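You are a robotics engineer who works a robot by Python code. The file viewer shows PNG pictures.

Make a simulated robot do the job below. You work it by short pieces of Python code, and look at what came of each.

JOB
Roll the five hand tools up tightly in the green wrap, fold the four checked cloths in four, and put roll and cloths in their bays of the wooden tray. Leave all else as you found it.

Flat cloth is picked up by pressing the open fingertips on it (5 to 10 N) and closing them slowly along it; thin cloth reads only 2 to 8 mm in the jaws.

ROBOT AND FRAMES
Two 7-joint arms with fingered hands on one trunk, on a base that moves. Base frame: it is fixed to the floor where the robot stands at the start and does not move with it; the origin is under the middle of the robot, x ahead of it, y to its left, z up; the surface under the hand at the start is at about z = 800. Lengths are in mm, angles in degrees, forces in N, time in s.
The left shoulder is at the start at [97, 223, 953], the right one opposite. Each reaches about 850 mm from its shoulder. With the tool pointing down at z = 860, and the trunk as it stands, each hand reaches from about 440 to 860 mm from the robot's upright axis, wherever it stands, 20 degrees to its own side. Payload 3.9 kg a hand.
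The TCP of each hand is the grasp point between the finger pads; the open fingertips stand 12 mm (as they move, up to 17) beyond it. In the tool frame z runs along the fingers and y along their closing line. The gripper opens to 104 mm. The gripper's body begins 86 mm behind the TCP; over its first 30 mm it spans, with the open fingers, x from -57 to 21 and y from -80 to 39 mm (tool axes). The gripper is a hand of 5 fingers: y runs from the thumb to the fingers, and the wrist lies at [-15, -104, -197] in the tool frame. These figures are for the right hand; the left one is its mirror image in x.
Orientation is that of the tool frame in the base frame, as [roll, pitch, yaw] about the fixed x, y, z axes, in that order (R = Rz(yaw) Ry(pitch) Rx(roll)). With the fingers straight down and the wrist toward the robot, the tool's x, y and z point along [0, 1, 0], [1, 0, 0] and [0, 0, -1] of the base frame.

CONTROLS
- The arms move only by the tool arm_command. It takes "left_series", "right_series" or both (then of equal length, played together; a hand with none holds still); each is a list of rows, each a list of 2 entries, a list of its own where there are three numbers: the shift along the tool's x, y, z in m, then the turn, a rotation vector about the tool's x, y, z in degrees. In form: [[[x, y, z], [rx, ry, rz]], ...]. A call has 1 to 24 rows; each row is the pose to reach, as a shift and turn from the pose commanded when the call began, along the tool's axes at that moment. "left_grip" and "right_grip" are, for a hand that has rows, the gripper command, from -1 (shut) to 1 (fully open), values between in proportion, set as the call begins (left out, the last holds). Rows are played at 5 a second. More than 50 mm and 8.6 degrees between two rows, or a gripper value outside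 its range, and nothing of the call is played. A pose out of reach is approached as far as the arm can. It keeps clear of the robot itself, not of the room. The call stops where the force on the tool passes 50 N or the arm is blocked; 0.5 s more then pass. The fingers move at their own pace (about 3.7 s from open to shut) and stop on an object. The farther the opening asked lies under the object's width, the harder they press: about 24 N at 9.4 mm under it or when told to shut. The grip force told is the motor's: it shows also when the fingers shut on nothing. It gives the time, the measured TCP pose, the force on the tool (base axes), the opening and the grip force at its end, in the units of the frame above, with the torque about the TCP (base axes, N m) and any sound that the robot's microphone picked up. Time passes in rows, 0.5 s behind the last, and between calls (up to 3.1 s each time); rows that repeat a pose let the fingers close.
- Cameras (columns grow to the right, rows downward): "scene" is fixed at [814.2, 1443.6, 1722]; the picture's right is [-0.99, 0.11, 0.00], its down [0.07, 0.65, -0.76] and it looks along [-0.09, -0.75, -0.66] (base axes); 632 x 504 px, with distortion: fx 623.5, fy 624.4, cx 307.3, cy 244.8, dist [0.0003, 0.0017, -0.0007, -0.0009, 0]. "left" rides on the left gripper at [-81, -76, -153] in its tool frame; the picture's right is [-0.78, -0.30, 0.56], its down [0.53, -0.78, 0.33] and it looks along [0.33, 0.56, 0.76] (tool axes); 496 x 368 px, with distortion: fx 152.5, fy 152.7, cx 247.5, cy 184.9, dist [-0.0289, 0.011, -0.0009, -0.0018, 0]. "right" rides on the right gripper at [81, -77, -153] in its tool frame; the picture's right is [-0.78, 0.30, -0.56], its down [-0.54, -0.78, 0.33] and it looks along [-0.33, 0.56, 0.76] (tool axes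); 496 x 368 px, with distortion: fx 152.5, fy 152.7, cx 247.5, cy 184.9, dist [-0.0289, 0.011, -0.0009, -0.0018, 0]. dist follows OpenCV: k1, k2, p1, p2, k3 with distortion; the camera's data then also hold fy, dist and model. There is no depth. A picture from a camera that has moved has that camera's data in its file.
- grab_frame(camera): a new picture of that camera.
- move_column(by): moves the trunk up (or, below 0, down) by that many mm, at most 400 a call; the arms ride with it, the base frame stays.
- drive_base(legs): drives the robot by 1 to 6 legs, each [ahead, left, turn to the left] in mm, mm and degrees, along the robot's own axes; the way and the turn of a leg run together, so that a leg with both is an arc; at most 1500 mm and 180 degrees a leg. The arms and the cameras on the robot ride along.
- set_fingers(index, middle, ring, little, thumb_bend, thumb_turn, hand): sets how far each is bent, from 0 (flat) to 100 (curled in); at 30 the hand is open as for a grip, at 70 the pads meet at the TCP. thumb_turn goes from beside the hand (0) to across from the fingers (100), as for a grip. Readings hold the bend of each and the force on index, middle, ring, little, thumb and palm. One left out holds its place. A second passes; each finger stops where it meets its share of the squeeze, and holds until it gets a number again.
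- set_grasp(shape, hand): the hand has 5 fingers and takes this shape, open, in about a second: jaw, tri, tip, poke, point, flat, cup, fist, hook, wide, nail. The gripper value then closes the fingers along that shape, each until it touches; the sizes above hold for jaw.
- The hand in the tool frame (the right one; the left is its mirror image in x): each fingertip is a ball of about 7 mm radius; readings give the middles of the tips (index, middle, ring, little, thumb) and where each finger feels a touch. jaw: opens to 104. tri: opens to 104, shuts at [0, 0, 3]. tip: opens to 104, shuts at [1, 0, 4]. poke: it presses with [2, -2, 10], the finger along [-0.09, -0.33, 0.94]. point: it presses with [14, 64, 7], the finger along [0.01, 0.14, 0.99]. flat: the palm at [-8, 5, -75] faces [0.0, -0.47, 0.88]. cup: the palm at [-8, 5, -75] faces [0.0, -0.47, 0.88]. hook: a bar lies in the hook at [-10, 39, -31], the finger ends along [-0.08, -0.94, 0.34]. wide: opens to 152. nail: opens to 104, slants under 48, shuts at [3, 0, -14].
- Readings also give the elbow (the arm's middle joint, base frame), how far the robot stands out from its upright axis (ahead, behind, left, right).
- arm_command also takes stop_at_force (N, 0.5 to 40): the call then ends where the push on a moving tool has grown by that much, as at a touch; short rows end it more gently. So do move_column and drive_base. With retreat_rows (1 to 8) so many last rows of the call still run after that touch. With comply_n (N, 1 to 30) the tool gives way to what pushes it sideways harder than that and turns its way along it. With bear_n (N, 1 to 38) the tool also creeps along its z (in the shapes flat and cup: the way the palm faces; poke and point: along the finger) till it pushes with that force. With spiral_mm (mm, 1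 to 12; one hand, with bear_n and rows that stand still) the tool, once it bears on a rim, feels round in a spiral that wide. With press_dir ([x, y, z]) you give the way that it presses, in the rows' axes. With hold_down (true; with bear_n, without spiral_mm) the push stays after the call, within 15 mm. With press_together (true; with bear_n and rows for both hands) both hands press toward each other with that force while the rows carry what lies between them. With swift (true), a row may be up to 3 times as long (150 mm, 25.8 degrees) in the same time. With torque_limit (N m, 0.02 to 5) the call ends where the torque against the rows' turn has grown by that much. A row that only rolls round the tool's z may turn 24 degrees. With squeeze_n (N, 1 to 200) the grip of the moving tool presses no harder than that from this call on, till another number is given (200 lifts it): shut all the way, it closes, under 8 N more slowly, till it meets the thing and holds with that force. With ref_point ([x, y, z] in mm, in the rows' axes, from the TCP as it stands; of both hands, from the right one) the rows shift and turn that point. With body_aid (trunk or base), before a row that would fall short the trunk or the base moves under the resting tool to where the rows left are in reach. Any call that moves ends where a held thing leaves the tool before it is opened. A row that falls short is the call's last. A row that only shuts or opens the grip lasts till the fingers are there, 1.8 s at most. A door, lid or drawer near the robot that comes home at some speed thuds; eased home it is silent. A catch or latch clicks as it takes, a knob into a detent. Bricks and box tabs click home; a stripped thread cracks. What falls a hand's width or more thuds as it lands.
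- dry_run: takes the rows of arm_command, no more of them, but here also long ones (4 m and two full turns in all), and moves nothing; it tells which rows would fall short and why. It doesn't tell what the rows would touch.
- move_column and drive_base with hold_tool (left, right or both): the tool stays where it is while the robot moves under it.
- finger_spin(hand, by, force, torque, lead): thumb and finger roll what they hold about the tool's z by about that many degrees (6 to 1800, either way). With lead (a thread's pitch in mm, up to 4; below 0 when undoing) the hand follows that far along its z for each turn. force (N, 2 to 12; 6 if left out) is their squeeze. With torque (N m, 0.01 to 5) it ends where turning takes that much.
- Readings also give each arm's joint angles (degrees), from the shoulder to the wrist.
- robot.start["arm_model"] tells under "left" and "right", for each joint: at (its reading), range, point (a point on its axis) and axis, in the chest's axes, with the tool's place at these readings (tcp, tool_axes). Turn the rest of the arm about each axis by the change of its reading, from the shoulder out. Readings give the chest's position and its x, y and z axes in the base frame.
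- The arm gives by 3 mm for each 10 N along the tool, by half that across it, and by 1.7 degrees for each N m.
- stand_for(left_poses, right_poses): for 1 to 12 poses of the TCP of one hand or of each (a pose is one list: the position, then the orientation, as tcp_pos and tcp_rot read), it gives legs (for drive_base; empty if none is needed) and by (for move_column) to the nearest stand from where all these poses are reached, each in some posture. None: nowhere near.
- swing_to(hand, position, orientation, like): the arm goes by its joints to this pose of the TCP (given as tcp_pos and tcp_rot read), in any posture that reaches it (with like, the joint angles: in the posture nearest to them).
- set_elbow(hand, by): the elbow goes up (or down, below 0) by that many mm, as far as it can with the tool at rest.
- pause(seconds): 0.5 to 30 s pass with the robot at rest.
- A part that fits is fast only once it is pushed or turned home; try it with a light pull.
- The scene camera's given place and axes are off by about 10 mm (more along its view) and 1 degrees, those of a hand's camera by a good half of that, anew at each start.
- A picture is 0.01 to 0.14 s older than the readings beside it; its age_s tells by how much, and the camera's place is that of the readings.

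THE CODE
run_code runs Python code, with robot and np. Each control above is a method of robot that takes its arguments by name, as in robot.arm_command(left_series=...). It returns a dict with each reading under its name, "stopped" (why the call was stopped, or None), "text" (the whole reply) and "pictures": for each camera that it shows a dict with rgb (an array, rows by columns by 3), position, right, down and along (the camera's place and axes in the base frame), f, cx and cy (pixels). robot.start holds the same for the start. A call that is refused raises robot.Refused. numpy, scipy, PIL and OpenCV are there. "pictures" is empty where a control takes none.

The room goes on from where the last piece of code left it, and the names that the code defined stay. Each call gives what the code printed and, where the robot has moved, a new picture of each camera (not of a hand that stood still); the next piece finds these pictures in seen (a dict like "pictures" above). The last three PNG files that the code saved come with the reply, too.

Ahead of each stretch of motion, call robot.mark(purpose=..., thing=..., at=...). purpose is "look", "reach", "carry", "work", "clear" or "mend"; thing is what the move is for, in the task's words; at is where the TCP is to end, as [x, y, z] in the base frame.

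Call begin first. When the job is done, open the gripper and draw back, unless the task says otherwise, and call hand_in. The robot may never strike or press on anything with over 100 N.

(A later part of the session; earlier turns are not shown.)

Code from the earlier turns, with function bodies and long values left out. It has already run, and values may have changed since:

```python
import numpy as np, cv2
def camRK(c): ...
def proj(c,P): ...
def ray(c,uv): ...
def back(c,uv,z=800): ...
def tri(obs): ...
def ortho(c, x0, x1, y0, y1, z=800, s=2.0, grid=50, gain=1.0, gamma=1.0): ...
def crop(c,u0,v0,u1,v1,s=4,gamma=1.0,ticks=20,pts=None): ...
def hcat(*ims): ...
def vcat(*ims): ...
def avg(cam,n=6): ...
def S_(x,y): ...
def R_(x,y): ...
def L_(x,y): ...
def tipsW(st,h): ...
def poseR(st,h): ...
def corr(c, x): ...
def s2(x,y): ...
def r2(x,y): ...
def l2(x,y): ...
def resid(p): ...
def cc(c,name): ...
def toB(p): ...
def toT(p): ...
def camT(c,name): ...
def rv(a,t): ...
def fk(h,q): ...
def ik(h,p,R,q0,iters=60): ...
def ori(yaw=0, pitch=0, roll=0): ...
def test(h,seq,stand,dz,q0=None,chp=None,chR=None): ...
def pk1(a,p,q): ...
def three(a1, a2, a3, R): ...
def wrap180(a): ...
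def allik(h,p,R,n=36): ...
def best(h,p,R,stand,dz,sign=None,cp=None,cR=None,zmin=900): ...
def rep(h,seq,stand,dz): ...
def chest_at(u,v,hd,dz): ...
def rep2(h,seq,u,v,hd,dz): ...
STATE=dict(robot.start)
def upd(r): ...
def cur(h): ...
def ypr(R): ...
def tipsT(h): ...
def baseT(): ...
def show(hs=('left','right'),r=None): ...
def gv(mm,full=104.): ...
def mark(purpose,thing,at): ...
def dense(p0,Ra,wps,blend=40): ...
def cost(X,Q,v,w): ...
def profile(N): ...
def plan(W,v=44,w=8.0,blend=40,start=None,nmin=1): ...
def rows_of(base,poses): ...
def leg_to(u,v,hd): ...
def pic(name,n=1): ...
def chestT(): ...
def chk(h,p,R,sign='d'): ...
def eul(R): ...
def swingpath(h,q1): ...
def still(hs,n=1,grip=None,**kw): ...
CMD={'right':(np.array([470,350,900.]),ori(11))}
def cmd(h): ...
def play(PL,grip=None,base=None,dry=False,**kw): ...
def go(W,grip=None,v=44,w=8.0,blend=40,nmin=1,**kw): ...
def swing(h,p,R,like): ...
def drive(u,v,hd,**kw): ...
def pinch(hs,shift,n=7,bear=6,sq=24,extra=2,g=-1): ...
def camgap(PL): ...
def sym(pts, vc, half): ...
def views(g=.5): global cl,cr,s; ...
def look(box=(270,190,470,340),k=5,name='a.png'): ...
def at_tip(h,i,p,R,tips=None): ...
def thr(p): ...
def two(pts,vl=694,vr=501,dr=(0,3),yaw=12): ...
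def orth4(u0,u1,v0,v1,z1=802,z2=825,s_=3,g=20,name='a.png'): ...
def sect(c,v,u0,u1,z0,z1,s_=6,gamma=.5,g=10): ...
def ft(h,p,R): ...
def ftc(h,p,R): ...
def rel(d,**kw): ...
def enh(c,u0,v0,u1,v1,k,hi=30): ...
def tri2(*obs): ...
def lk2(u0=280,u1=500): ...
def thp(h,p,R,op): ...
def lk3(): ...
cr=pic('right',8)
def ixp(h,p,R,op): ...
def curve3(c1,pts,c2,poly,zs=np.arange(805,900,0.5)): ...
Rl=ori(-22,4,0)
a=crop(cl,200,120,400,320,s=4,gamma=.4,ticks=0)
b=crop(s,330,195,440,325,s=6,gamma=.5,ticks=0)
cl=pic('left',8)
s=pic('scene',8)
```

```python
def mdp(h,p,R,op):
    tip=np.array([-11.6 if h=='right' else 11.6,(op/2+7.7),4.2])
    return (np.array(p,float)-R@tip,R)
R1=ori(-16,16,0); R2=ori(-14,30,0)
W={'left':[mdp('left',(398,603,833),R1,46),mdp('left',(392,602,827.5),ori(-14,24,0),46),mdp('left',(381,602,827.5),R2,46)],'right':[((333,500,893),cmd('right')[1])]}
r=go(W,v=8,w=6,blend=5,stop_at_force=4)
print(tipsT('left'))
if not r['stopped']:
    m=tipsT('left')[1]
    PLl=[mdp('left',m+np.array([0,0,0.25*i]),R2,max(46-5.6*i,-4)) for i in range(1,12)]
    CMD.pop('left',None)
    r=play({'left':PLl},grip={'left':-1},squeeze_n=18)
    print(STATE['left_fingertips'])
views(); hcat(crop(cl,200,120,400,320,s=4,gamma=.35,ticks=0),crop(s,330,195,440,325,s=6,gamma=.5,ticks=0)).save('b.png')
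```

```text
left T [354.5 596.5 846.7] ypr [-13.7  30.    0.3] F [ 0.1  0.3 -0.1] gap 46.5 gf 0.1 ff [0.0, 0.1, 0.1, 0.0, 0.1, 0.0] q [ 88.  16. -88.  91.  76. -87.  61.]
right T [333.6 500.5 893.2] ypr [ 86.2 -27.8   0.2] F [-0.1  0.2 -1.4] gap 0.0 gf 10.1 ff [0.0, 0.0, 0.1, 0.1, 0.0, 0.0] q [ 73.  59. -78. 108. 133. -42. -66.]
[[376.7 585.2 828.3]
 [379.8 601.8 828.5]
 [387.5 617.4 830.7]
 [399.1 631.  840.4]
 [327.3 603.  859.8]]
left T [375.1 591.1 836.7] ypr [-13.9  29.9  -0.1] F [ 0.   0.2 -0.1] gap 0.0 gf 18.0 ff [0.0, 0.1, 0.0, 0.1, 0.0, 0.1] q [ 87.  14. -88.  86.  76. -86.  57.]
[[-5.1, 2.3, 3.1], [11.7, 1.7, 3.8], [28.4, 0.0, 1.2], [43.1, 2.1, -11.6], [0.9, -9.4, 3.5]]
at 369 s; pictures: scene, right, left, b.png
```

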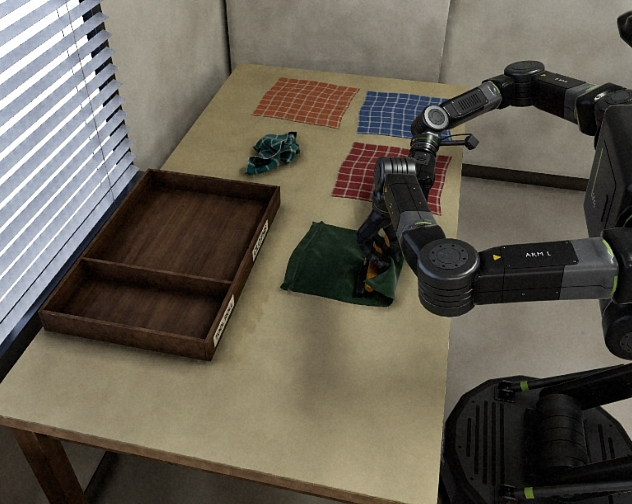

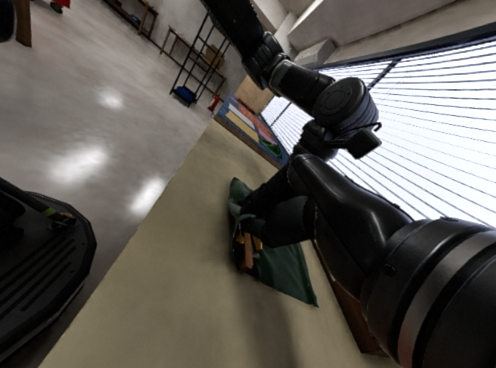

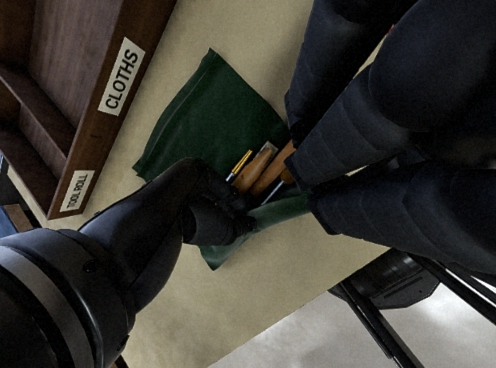

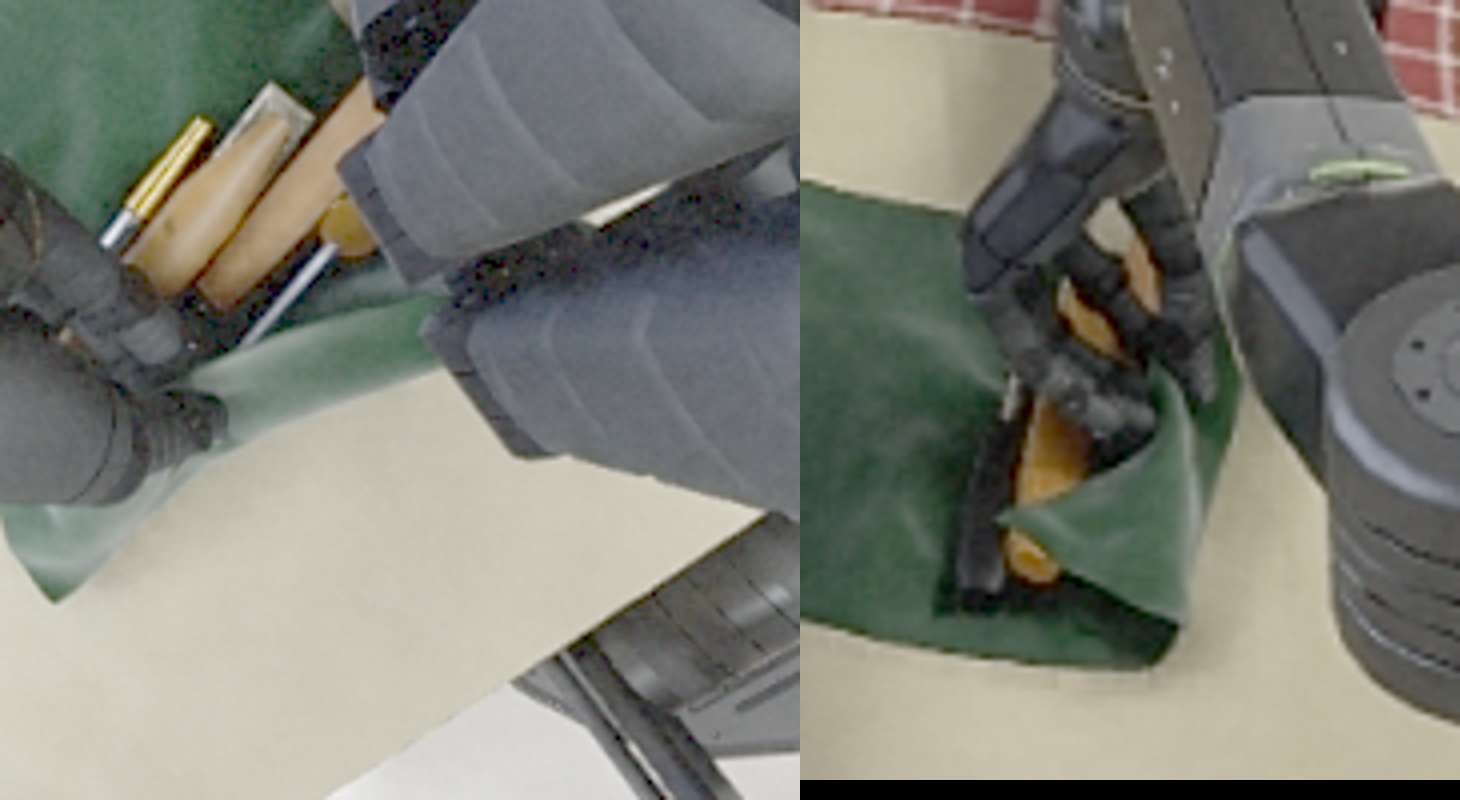

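```python
def spheres(h,op=10):
    S=[]
    for x,dz in ((8,0),(-11,0),(-29,-4),(-45,-14)):
        for (y,z,r) in ((op/2+8,4+dz,8),(op/2+18,-18+dz,10),(op*.35+30,-45+dz/2,11),(op*.2+30,-70,12),(24,-95,15)):
            S.append((x*(1+.15*(z<-40)),y,z,r))
    for x in (3,-18,-38):
        S+= [(x,0,-118,21),(x*.7-5,-25,-138,24)]
    S+=[(-15,-55,-160,40),(-15,-80,-180,42),(-15,-104,-197,48)]
    S+=[(0,-(op/2+8),3,8),(0,-(op/2+20),-18,11),(0,-(op*.35+40),-45,14),(0,-(op*.15+52),-72,18),(0,-52,-105,24)]
    S+=[(81,-80,-160,24),(50,-80,-172,12)]
    S=np.array(S,float)
    if h=='left': S[:,0]*=-1
    return S
def handgap(L,R,opl=5,opr=5):
    A=spheres('left',opl); B=spheres('right',opr)
    a=L[0]+A[:,:3]@L[1].T; b=R[0]+B[:,:3]@R[1].T
    D=np.linalg.norm(a[:,None]-b[None],axis=2)-A[:,3][:,None]-B[:,3][None]
    i,j=np.unravel_index(D.argmin(),D.shape); return round(D.min(),1),int(i),int(j)
def gapPL(PL,opl=5,opr=5):
    n=len(next(iter(PL.values())))
    L=PL.get('left',[cmd('left')]*n); R=PL.get('right',[cmd('right')]*n)
    return min(handgap(a,b,opl,opr) for a,b in zip(L,R))
print('now',handgap(cur('left'),cur('right')),len(spheres('left')))
for yw,pt,pos in ((-50,-30,(318,605,845)),(-60,-25,(325,608,852)),(-45,-20,(318,605,845)),(-70,-30,(325,608,852))):
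    L=(np.array(pos,float),ori(yw,pt,0))
    print(yw,pt,chk('left',*L),[handgap(L,(np.array((386,v,821.)),ori(0,p,r)),5,28) for v,p,r in ((502,5,10),(532,5,10),(532,10,14))])
```

```text
now (np.float64(5.4), 34, 14) 36
-50 -30 (14, array([ 33.,  42., -54., 129.,  25., -42.,  25.]), array([  80., 1025.,  895.])) [(np.float64(53.8), 4, 34), (np.float64(35.7), 4, 34), (np.float64(53.0), 1, 31)]
-60 -25 (19, array([ 40.,  41., -51., 124.,  51., -45.,   5.]), array([ 104., 1024.,  910.])) [(np.float64(44.8), 4, 34), (np.float64(24.3), 4, 34), (np.float64(42.2), 4, 34)]
-45 -20 (13, array([ 48.,  40., -65., 130.,  25., -57.,  39.]), array([ 132., 1018.,  928.])) [(np.float64(39.3), 4, 34), (np.float64(23.7), 4, 34), (np.float64(41.0), 4, 34)]
-70 -30 (25, array([ 34.,  39., -43., 118.,  73., -43., -23.]), array([  89., 1017.,  893.])) [(np.float64(54.5), 4, 34), (np.float64(32.3), 4, 34), (np.float64(50.4), 4, 34)]
at 369 s; pictures: none, as the robot has not moved
```

```python
mark('mend','hand tools',(386,495,855))
r=go({'right':[((328,494,888),cmd('right')[1])]},grip={'right':gv(28)},nmin=3)
RT_=ori(0,5,10)
W={'left':[((372,594,850),ori(-18,24,0)),((345,602,858),ori(-38,0,0)),((320,606,846),ori(-55,-27,0))],
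   'right':[((335,445,890),ori(72,-22,0)),((370,455,880),ori(30,-5,6)),((386,492,856),RT_)]}
PL=plan(W,v=26,start={h:cmd(h) for h in W},blend=20); print(gapPL(PL,5,28),len(PL['left']))
d=play(PL,dry=True)['text']; print(d[:40])
if 'every row is in reach' in d:
    r=play(PL)
    print(STATE['left_fingertips'])
    views()
    vcat(hcat(crop(cr,60,100,330,330,s=3.6,gamma=.45,ticks=0),crop(s,330,195,440,325,s=6.3,gamma=.5,ticks=0)),hcat(ortho(cr,300,460,440,700,z=812,s=3.4,grid=20,gamma=.45),crop(cl,180,110,380,290,s=3.5,gamma=.4,ticks=0))).save('b.png')
```

```text
right T [328.  493.8 888.7] ypr [ 86.2 -27.8   0.2] F [-0.5 -0.2 -0.6] gap 28.7 gf 0.0 ff [0.1, 0.0, 0.1, 0.0, 0.1, 0.0] q [ 71.  61. -78. 109. 133. -42. -67.]
(np.float64(30.2), 34, 9) 13
dry 13 every row is in reach
left fingertips at the last pose, as now bent (base frame): [[488.0, 470.0, 843.0], [504.0, 479.0, 843.0], [519.0, 485.0, 844.0], [532.0, 494.0, 857.0], [491.0, 483.0, 838.0]]
right fingertips at the last pose, as now bent (base frame): [[541.0, 349.0, 852.0], [536.0, 333.0, 849.0], [532.0, 316.0, 850.0], [528.0, 301.0, 859.0], [499.0, 356.0, 855.0]]
every row is in reach
left fingertips at
left T [320.1 607.1 845.4] ypr [-55.1 -27.1  -0.2] F [ 0.3 -0.1  0.1] gap 0.0 gf 18.2 ff [0.1, 0.1, 0.1, 0.0, 0.0, 0.0] q [ 67.  49. -88. 127.  20. -31.  50.]
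right T [385.8 493.2 856.8] ypr [0.2 4.7 9.9] F [-0.2 -0.3 -0.1] gap 29.0 gf 0.0 ff [0.0, 0.0, 0.0, 0.0, 0.0, 0.0] q [ 88.  45. -92. 118.  51. -70.  84.]
[[-6.1, 5.3, 4.3], [11.6, 0.6, 3.0], [28.4, 0.0, 1.2], [43.1, 2.1, -11.6], [-0.2, -6.9, 4.4]]
at 373 s; pictures: scene, right, left, b.png
```

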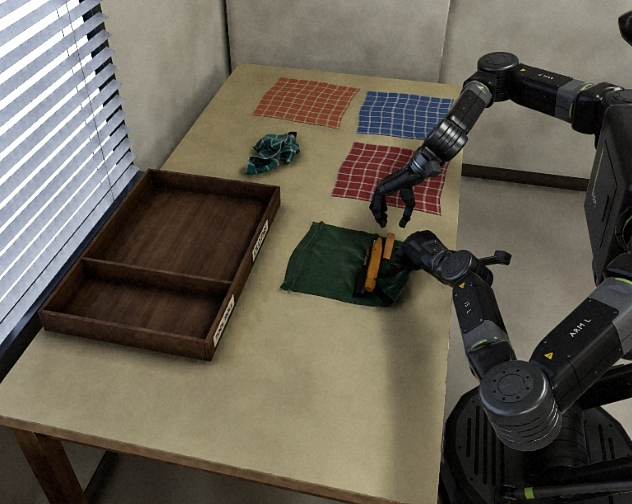

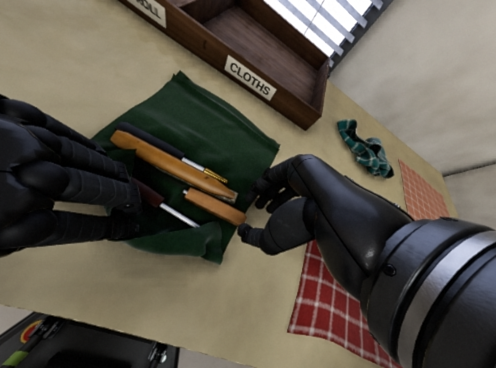

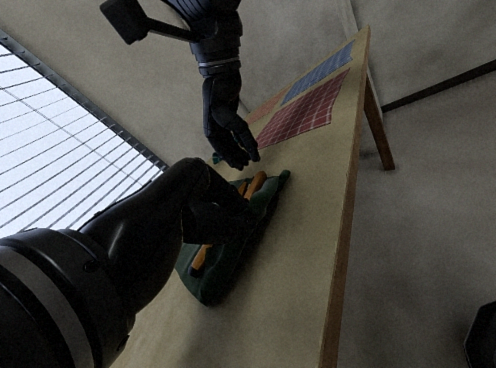

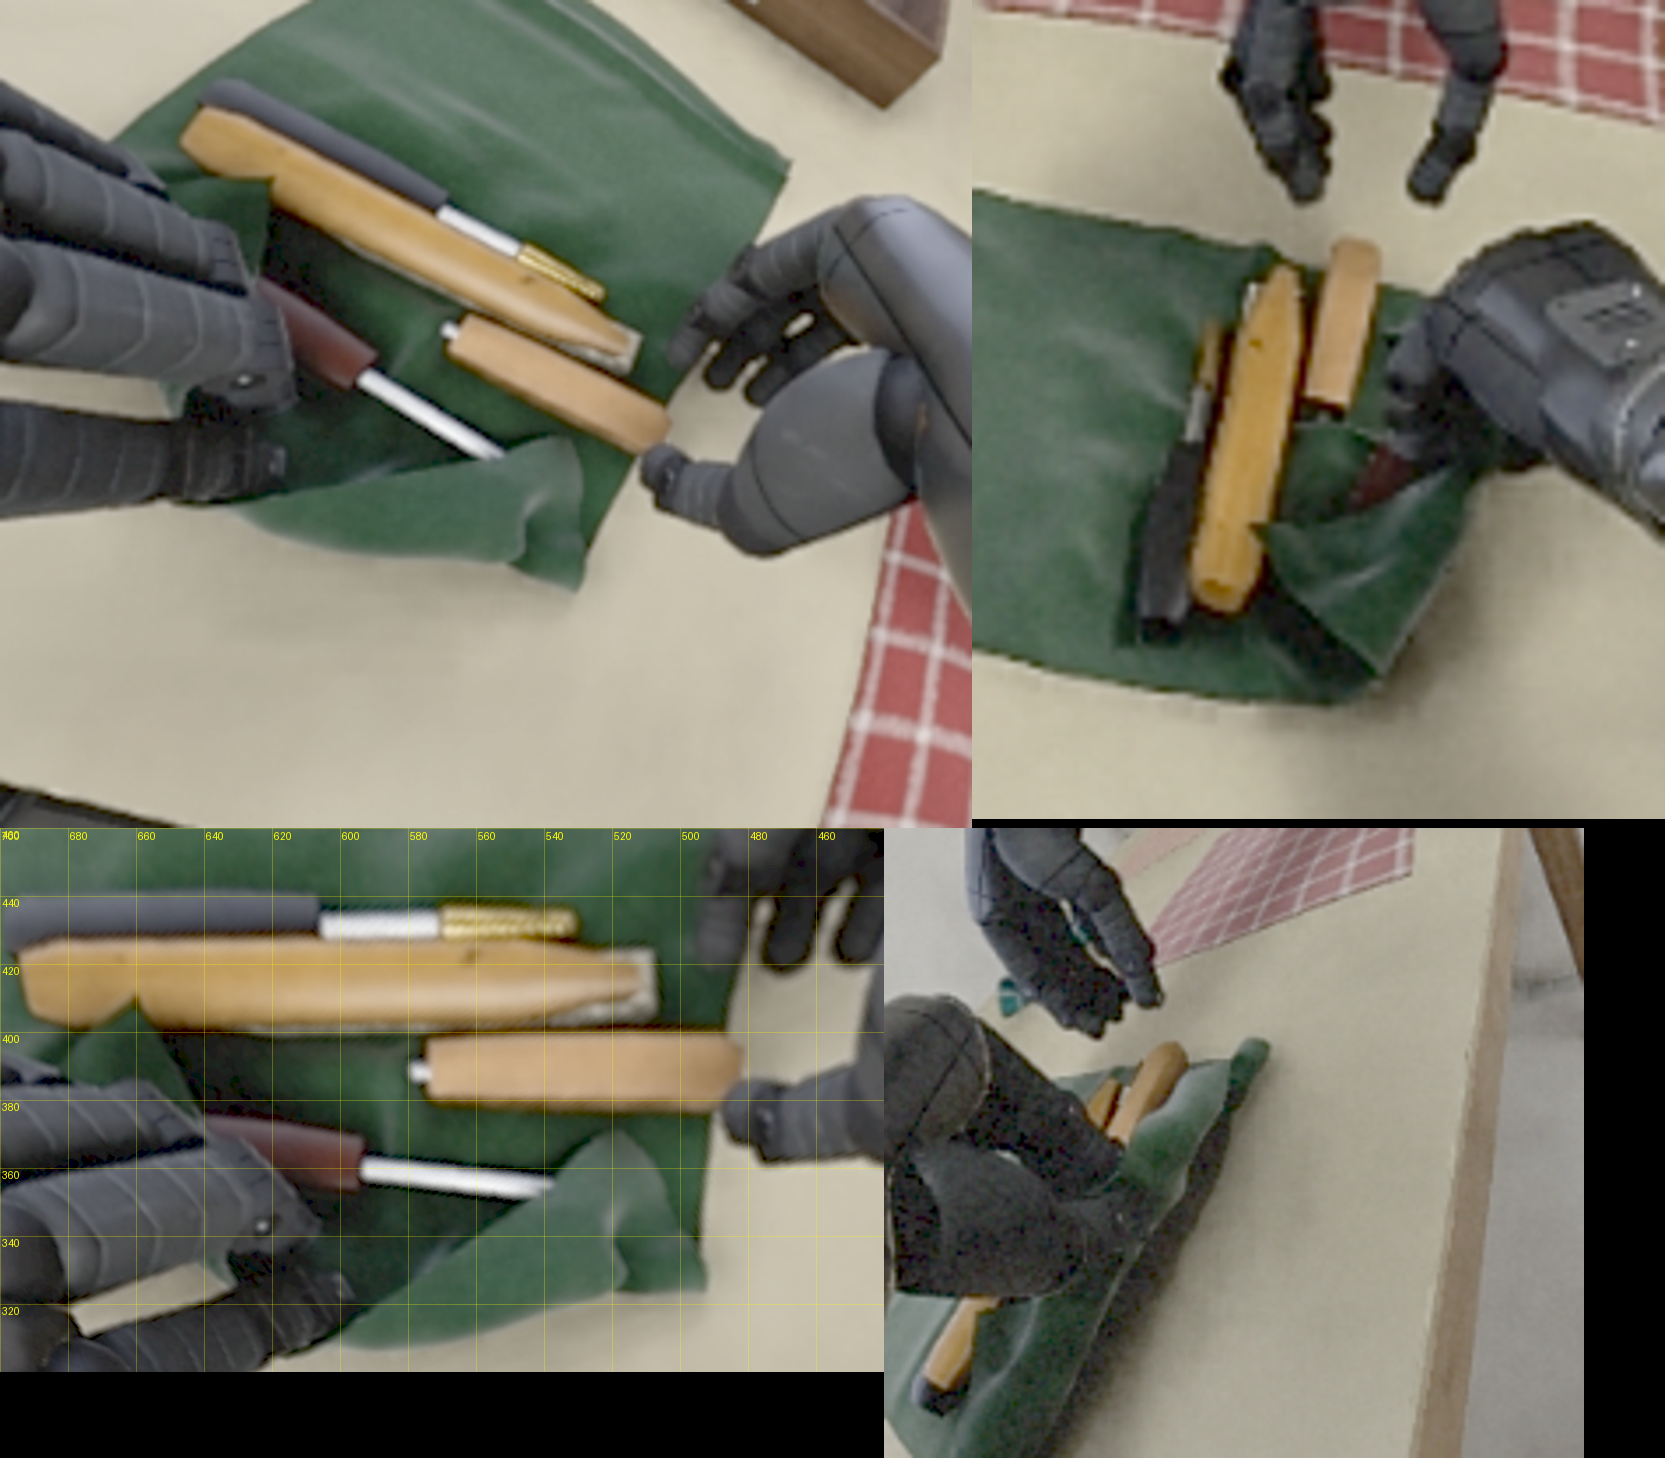

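```python
mark('mend','hand tools',(387,500,819))
RT_=ori(0,0,7)
r=go({'right':[((387,499,835),RT_),((387,500,818.5),RT_)]},grip={'right':gv(26)},v=12,blend=8,stop_at_force=4)
print(tipsT('right'))
if not r['stopped']:
    r=still(('right',),4,grip={'right':-1},squeeze_n=10)
    print(tipsT('right'))
    r=rel({'right':(0,-40,1.5)},v=8,stop_at_force=5)
views()
vcat(hcat(crop(cr,60,100,330,330,s=3.6,gamma=.45,ticks=0),crop(s,330,195,440,325,s=6.3,gamma=.5,ticks=0)),ortho(cr,300,460,400,700,z=812,s=3.4,grid=20,gamma=.45)).save('b.png')
```

```text
STOPPED: stopped in row 5 (right hand): the force on the tool changed by as much as was asked; the commanded pose now lies on the row's line, as far along as the tool got
right T [388.2 501.3 823.6] ypr [-0.  -0.2  7. ] F [ 0.2 -0.8  2.2] gap 26.9 gf 0.1 ff [2.6, 0.1, 0.0, 0.1, 0.1, 0.0] q [ 83.  42. -95. 118.  39. -72.  89.]
[[408.3 507.8 821.4]
 [407.5 491.1 818.4]
 [409.4 473.9 820.4]
 [410.6 456.7 830.1]
 [367.1 501.8 819.9]]
at 376 s; pictures: scene, right, b.png
```

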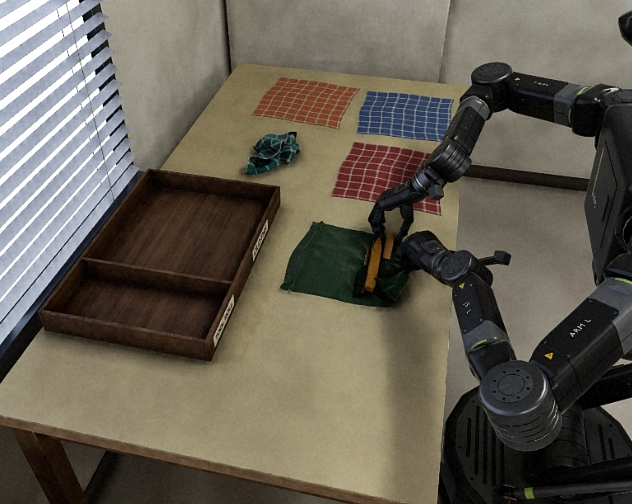

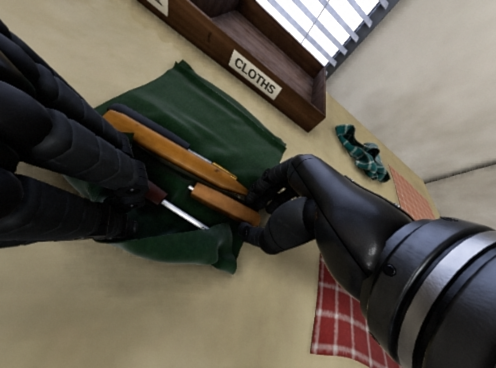

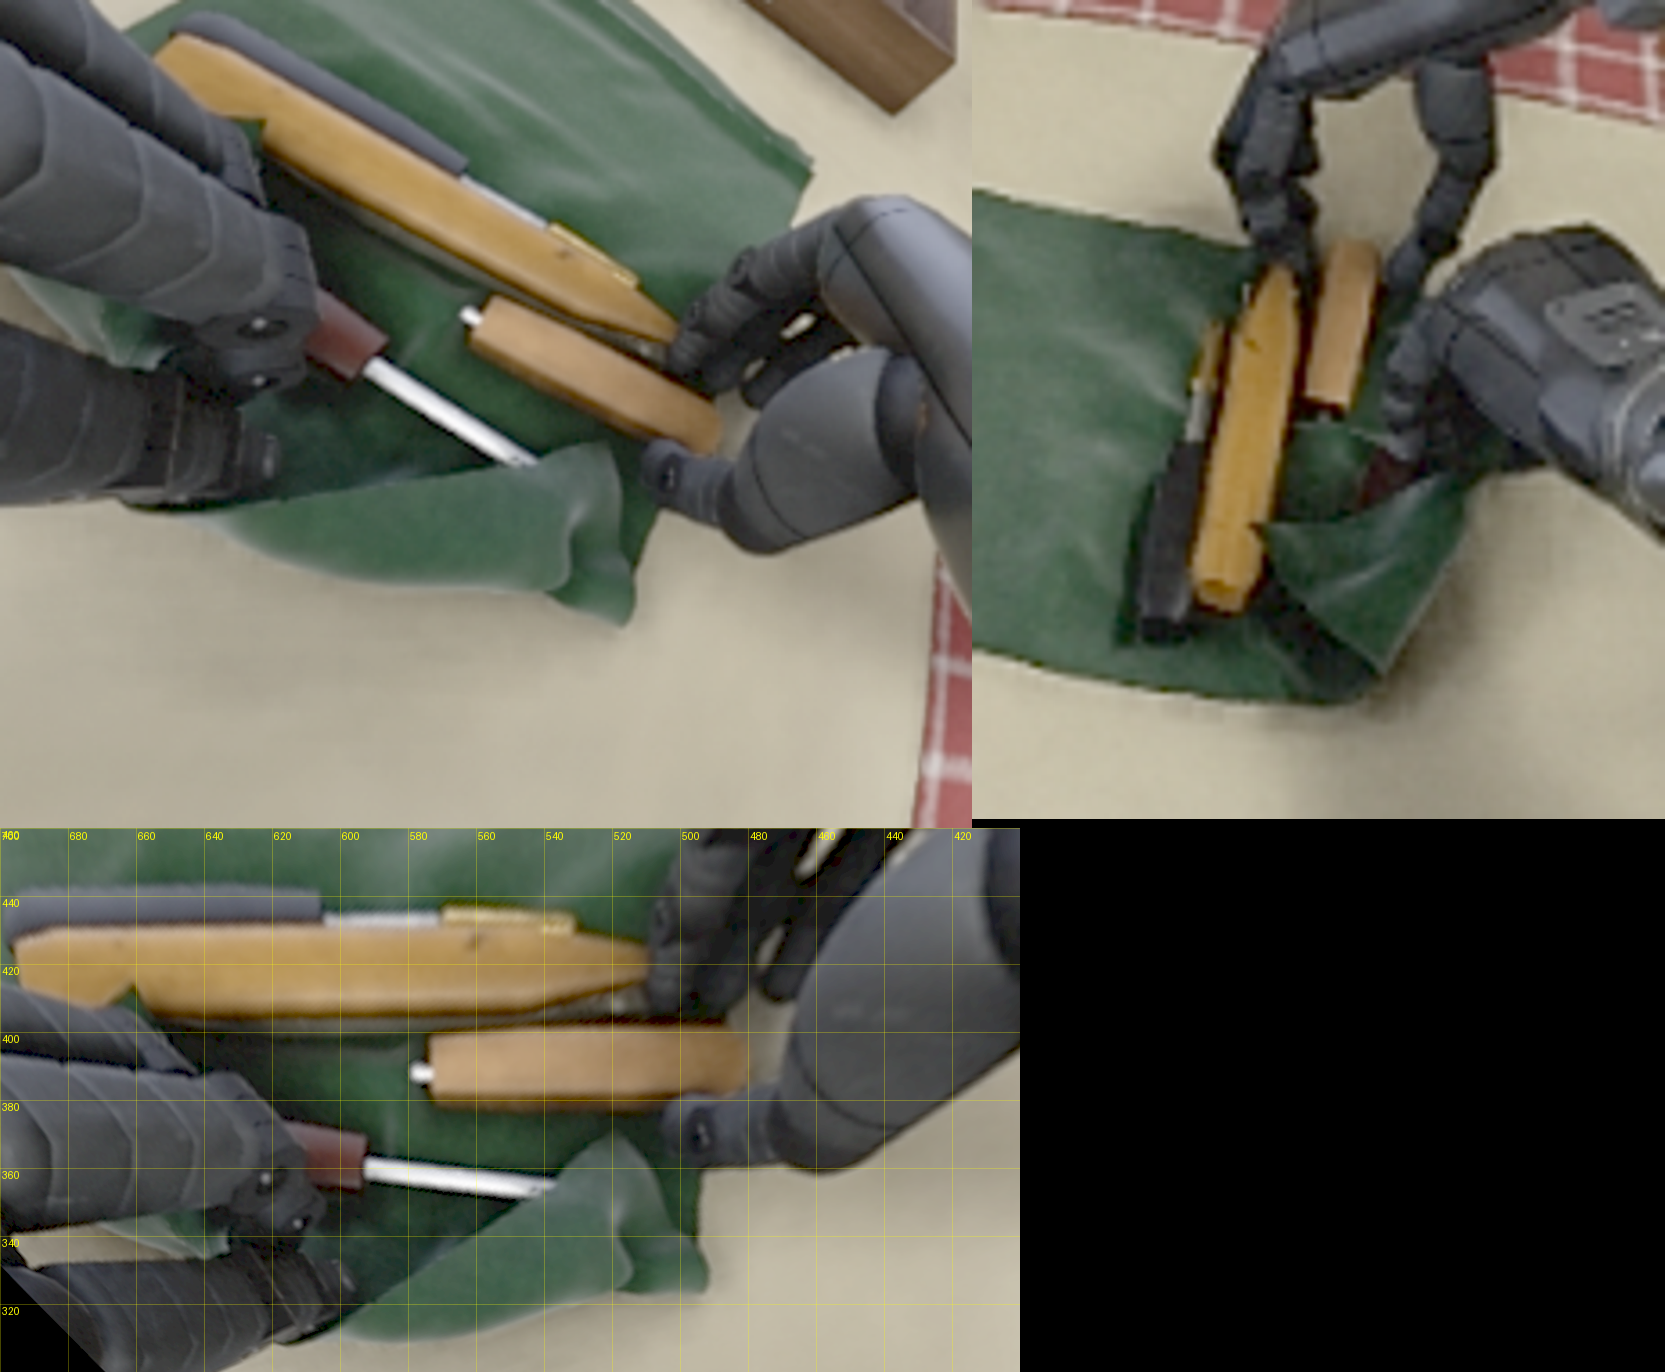

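```python
r=go({'right':[((387,495.3,823.4),RT_),((387,495.3,820),RT_)]},v=6,blend=2,stop_at_force=5)
print(tipsT('right'))
r=still(('right',),4,grip={'right':-1},squeeze_n=10)
print(tipsT('right'))
r=rel({'right':(0,-40,1.5)},v=8,stop_at_force=5)
def lk4():
    views()
    vcat(hcat(crop(cr,20,60,330,330,s=3.1,gamma=.45,ticks=0),crop(s,330,180,440,325,s=5.8,gamma=.5,ticks=0)),ortho(cr,300,460,380,720,z=812,s=3.4,grid=20,gamma=.45)).save('b.png')
lk4()
```

```text
STOPPED: stopped in row 2 (right hand): the force on the tool changed by as much as was asked; the commanded pose now lies on the row's line, as far along as the tool got
right T [387.3 496.4 823.7] ypr [ 0.2 -0.2  7.2] F [0.  0.2 1.4] gap 27.3 gf 0.0 ff [1.8, 0.0, 0.0, 0.0, 0.1, 0.0] q [ 83.  43. -95. 119.  39. -71.  88.]
[[407.4 503.  821.6]
 [406.6 486.2 818.4]
 [408.6 469.  820.4]
 [409.8 451.8 830. ]
 [366.2 496.8 820. ]]
right T [387.3 497.3 825.8] ypr [0.1 0.2 7.1] F [ 1.  -1.1  5.2] gap 6.6 gf 9.8 ff [5.6, 3.0, 0.0, 0.0, 8.6, 0.0] q [ 83.  43. -94. 119.  40. -71.  88.]
[[395.3 503.6 823. ]
 [396.3 486.7 820.6]
 [389.9 468.4 822.7]
 [392.4 452.9 832.7]
 [376.2 497.6 823.6]]
right T [386.1 458.3 826.6] ypr [0.2 0.3 6.9] F [-0.1  1.1  2.6] gap 6.3 gf 9.9 ff [4.4, 2.8, 0.1, 0.0, 7.8, 0.0] q [ 83.  49. -94. 120.  41. -68.  84.]
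at 381 s; pictures: scene, right, b.png
```

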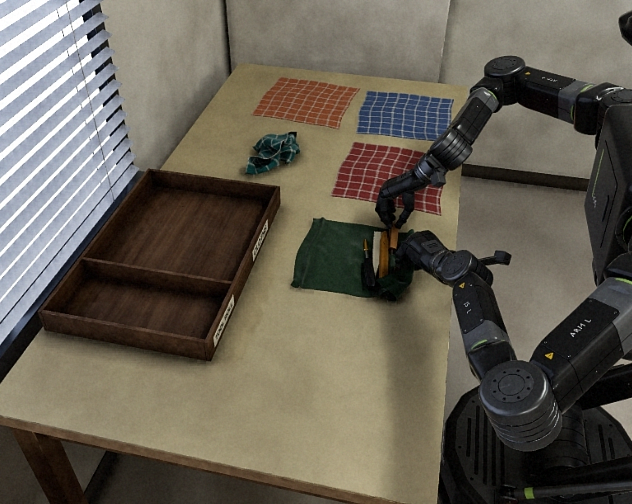

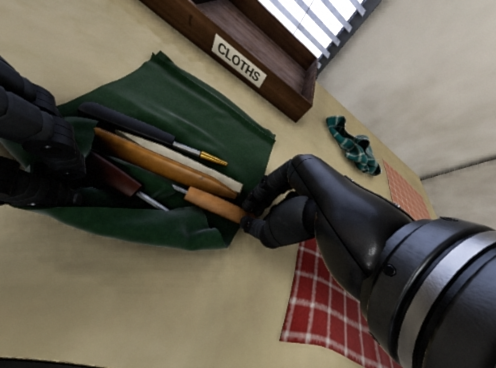

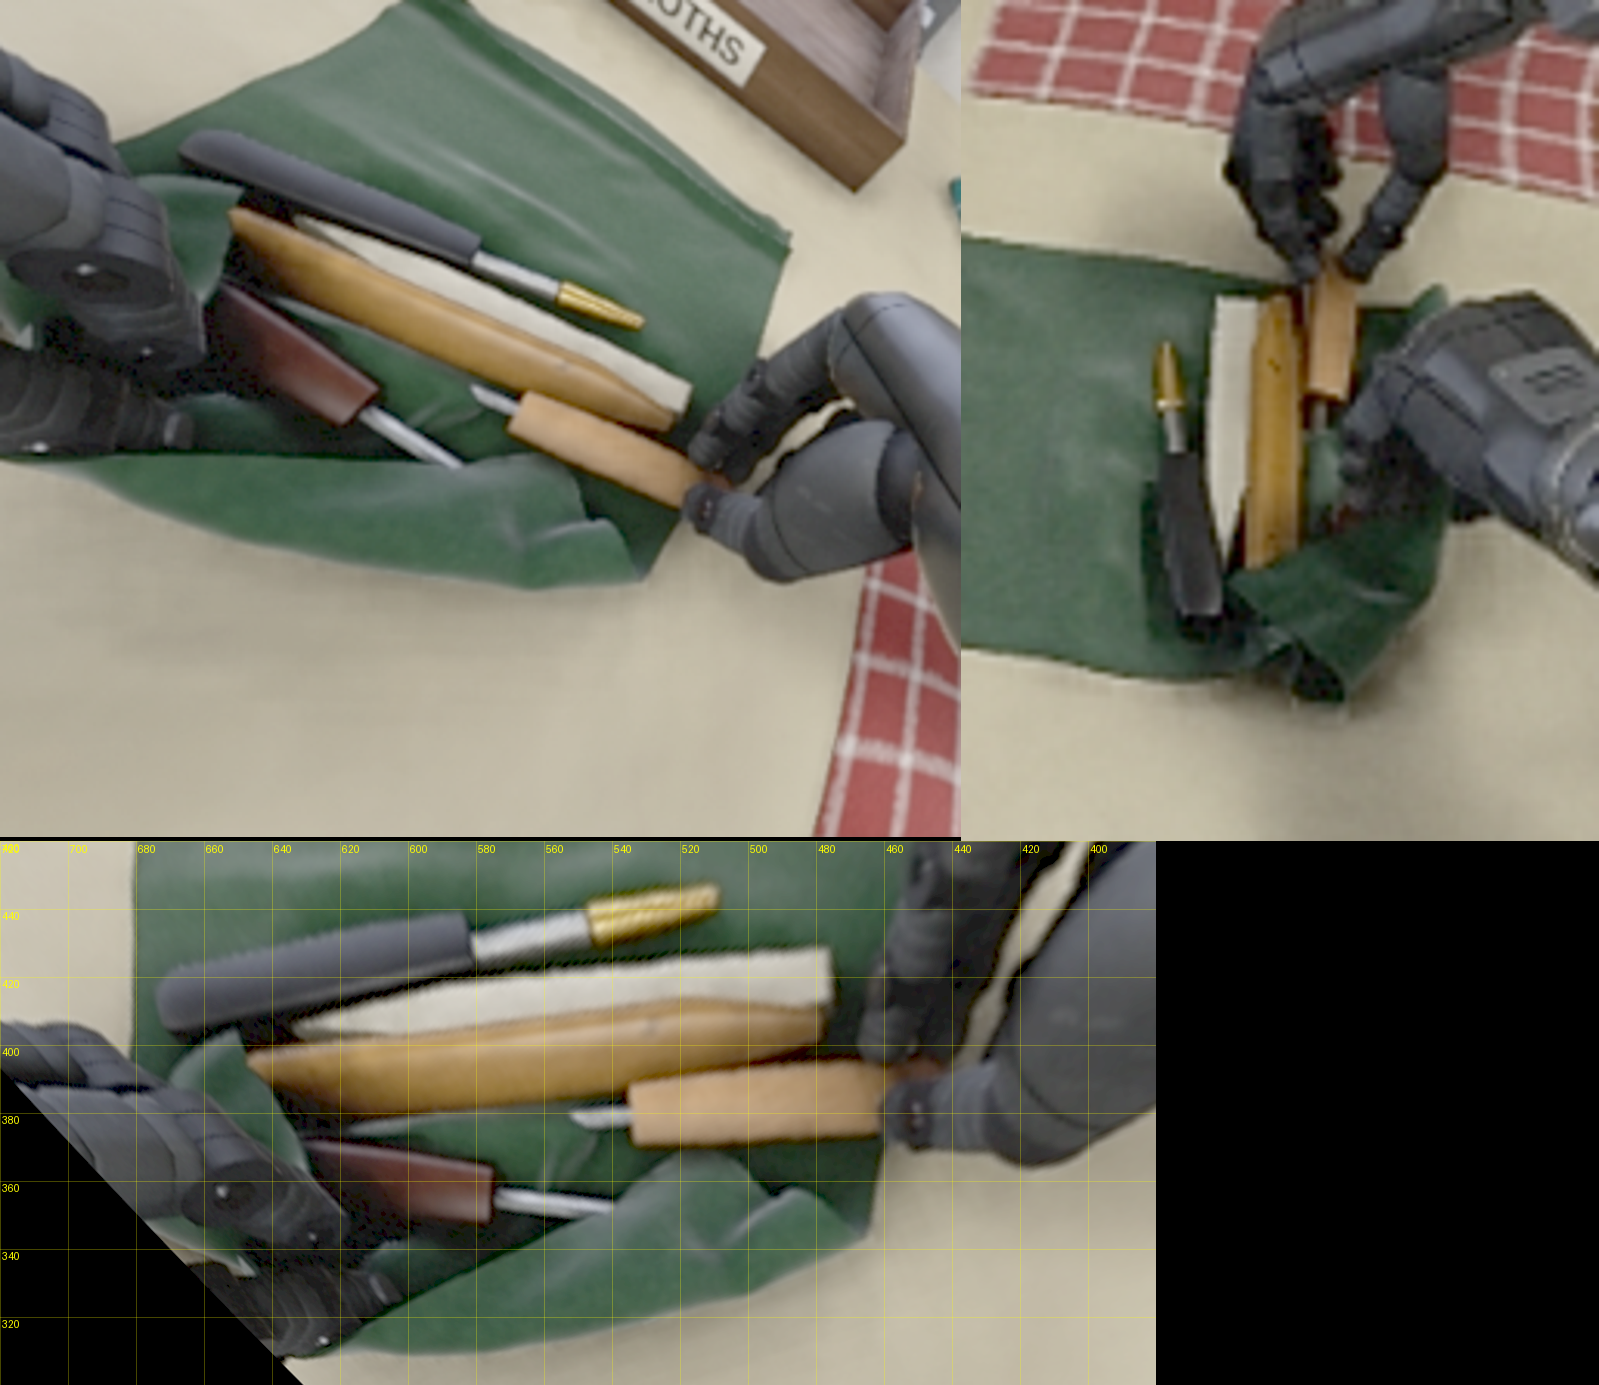

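```python
mark('mend','hand tools',(385,457,815.5))
RT_=ori(3,0,2)
r=go({'right':[((385,458,826.5),RT_)]},grip={'right':gv(32)},nmin=4)
r=go({'right':[((385,457,815.3),RT_)]},v=6,stop_at_force=4)
print(tipsT('right'))
if tipsT('right')[0][2]<815:
    r=still(('right',),4,grip={'right':-1},squeeze_n=14)
    print(tipsT('right'))
    r=rel({'right':[(0,0,5),(1.5,-30,5)]},v=7,blend=3,stop_at_force=5)
lk4()
```

```text
right T [383.6 457.3 824.2] ypr [3.1 0.2 1.7] F [ 0.1 -0.3 -0.3] gap 33.2 gf 0.2 ff [0.0, 0.0, 0.0, 0.0, 0.0, 0.0] q [ 84.  48. -95. 120.  40. -71.  80.]
right T [383.6 456.6 812.8] ypr [3.  0.2 1.8] F [ 0.2 -0.2  0. ] gap 33.2 gf 0.0 ff [0.0, 0.0, 0.0, 0.0, 0.0, 0.0] q [ 83.  47. -96. 120.  39. -70.  81.]
[[405.8 464.6 808.8]
 [407.7 446.8 808.9]
 [408.5 430.2 811.4]
 [411.8 415.6 824.3]
 [359.3 455.1 809.6]]
right T [383.7 456.6 813.2] ypr [3.1 0.2 1.8] F [-0.1 -0.3  1.4] gap 9.1 gf 12.9 ff [8.4, 4.5, 0.0, 0.0, 12.4, 0.0] q [ 83.  47. -96. 120.  39. -70.  81.]
[[397.5 464.1 807.6]
 [395.4 447.1 807.1]
 [391.  429.5 812.3]
 [393.4 414.2 825. ]
 [369.9 456.1 809.8]]
right T [385.6 426.1 817.8] ypr [3.  0.2 1.7] F [-0.5  0.4 -0.6] gap 8.4 gf 9.7 ff [8.0, 5.4, 0.1, 0.0, 11.0, 0.0] q [ 84.  52. -97. 120.  40. -67.  78.]
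at 388 s; pictures: scene, right, b.png
```

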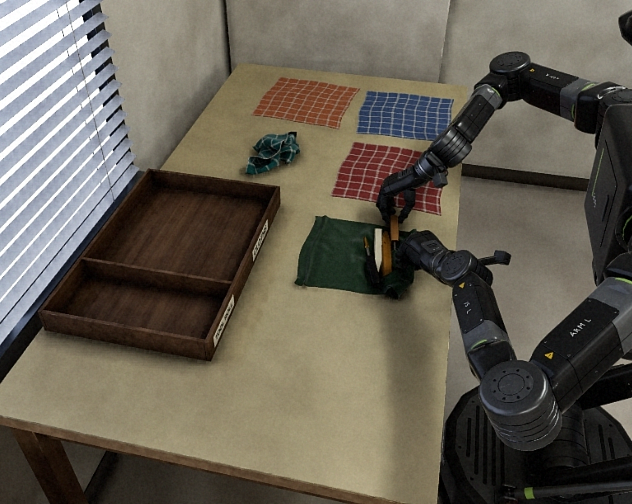

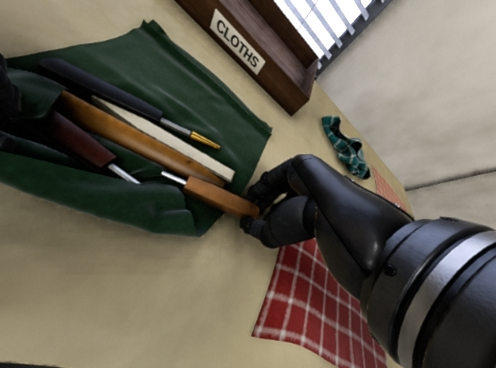

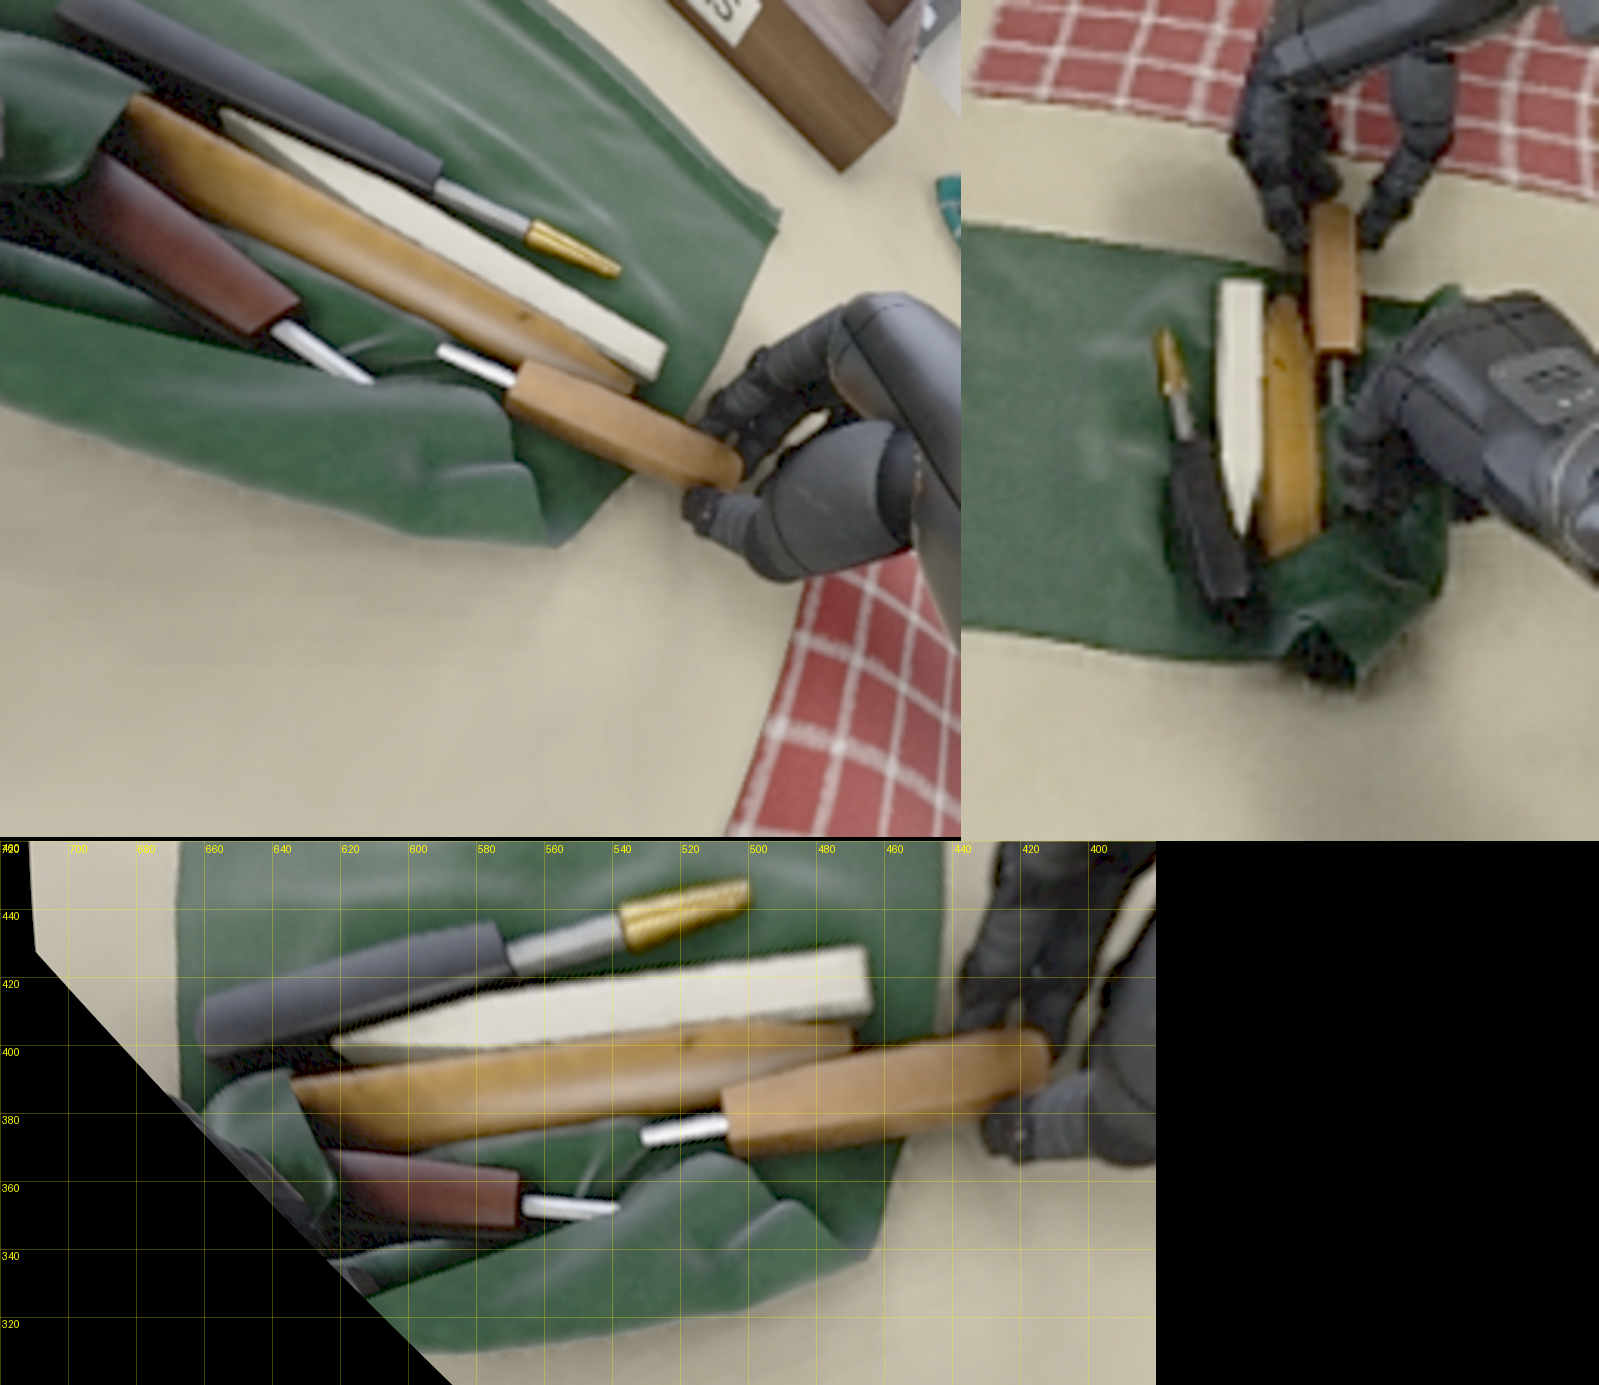

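```python
mark('mend','green wrap',(388,600,826))
RLp=ori(-45,0,0)
W={'left':[((352,604,862),ori(-50,-12,0)),((387,600,845),RLp)]}
PL=plan(W,v=22,start={h:cmd(h) for h in W},blend=20); print(gapPL(PL,5,10))
r=play(PL)
r=go({'left':[((387,600,818),RLp)]},v=7,stop_at_force=3)
print(tipsT('left'))
lk4()
```

```text
(np.float64(59.7), 34, 34)
left T [386.4 600.5 844.5] ypr [-45.4   0.   -0.2] F [ 0.1 -0.2  0.3] gap 0.0 gf 17.6 ff [0.1, 0.0, 0.1, 0.0, 0.0, 0.0] q [ 89.  31. -96. 108.  59. -53.  41.]
STOPPED: stopped in row 5 (left hand): the force on the tool changed by as much as was asked; the commanded pose now lies on the row's line, as far along as the tool got
left T [387.5 600.2 828. ] ypr [-45.4  -0.1  -0.1] F [ 0.1 -0.1  0.3] gap 0.0 gf 17.7 ff [0.0, 0.0, 0.0, 0.0, 0.0, 0.0] q [ 87.  31. -96. 107.  56. -52.  41.]
[[386.9 592.1 823.7]
 [396.2 607.9 825. ]
 [407.7 620.2 826.8]
 [419.7 629.  839.5]
 [382.5 605.  823.6]]
at 391 s; pictures: scene, left, b.png
```

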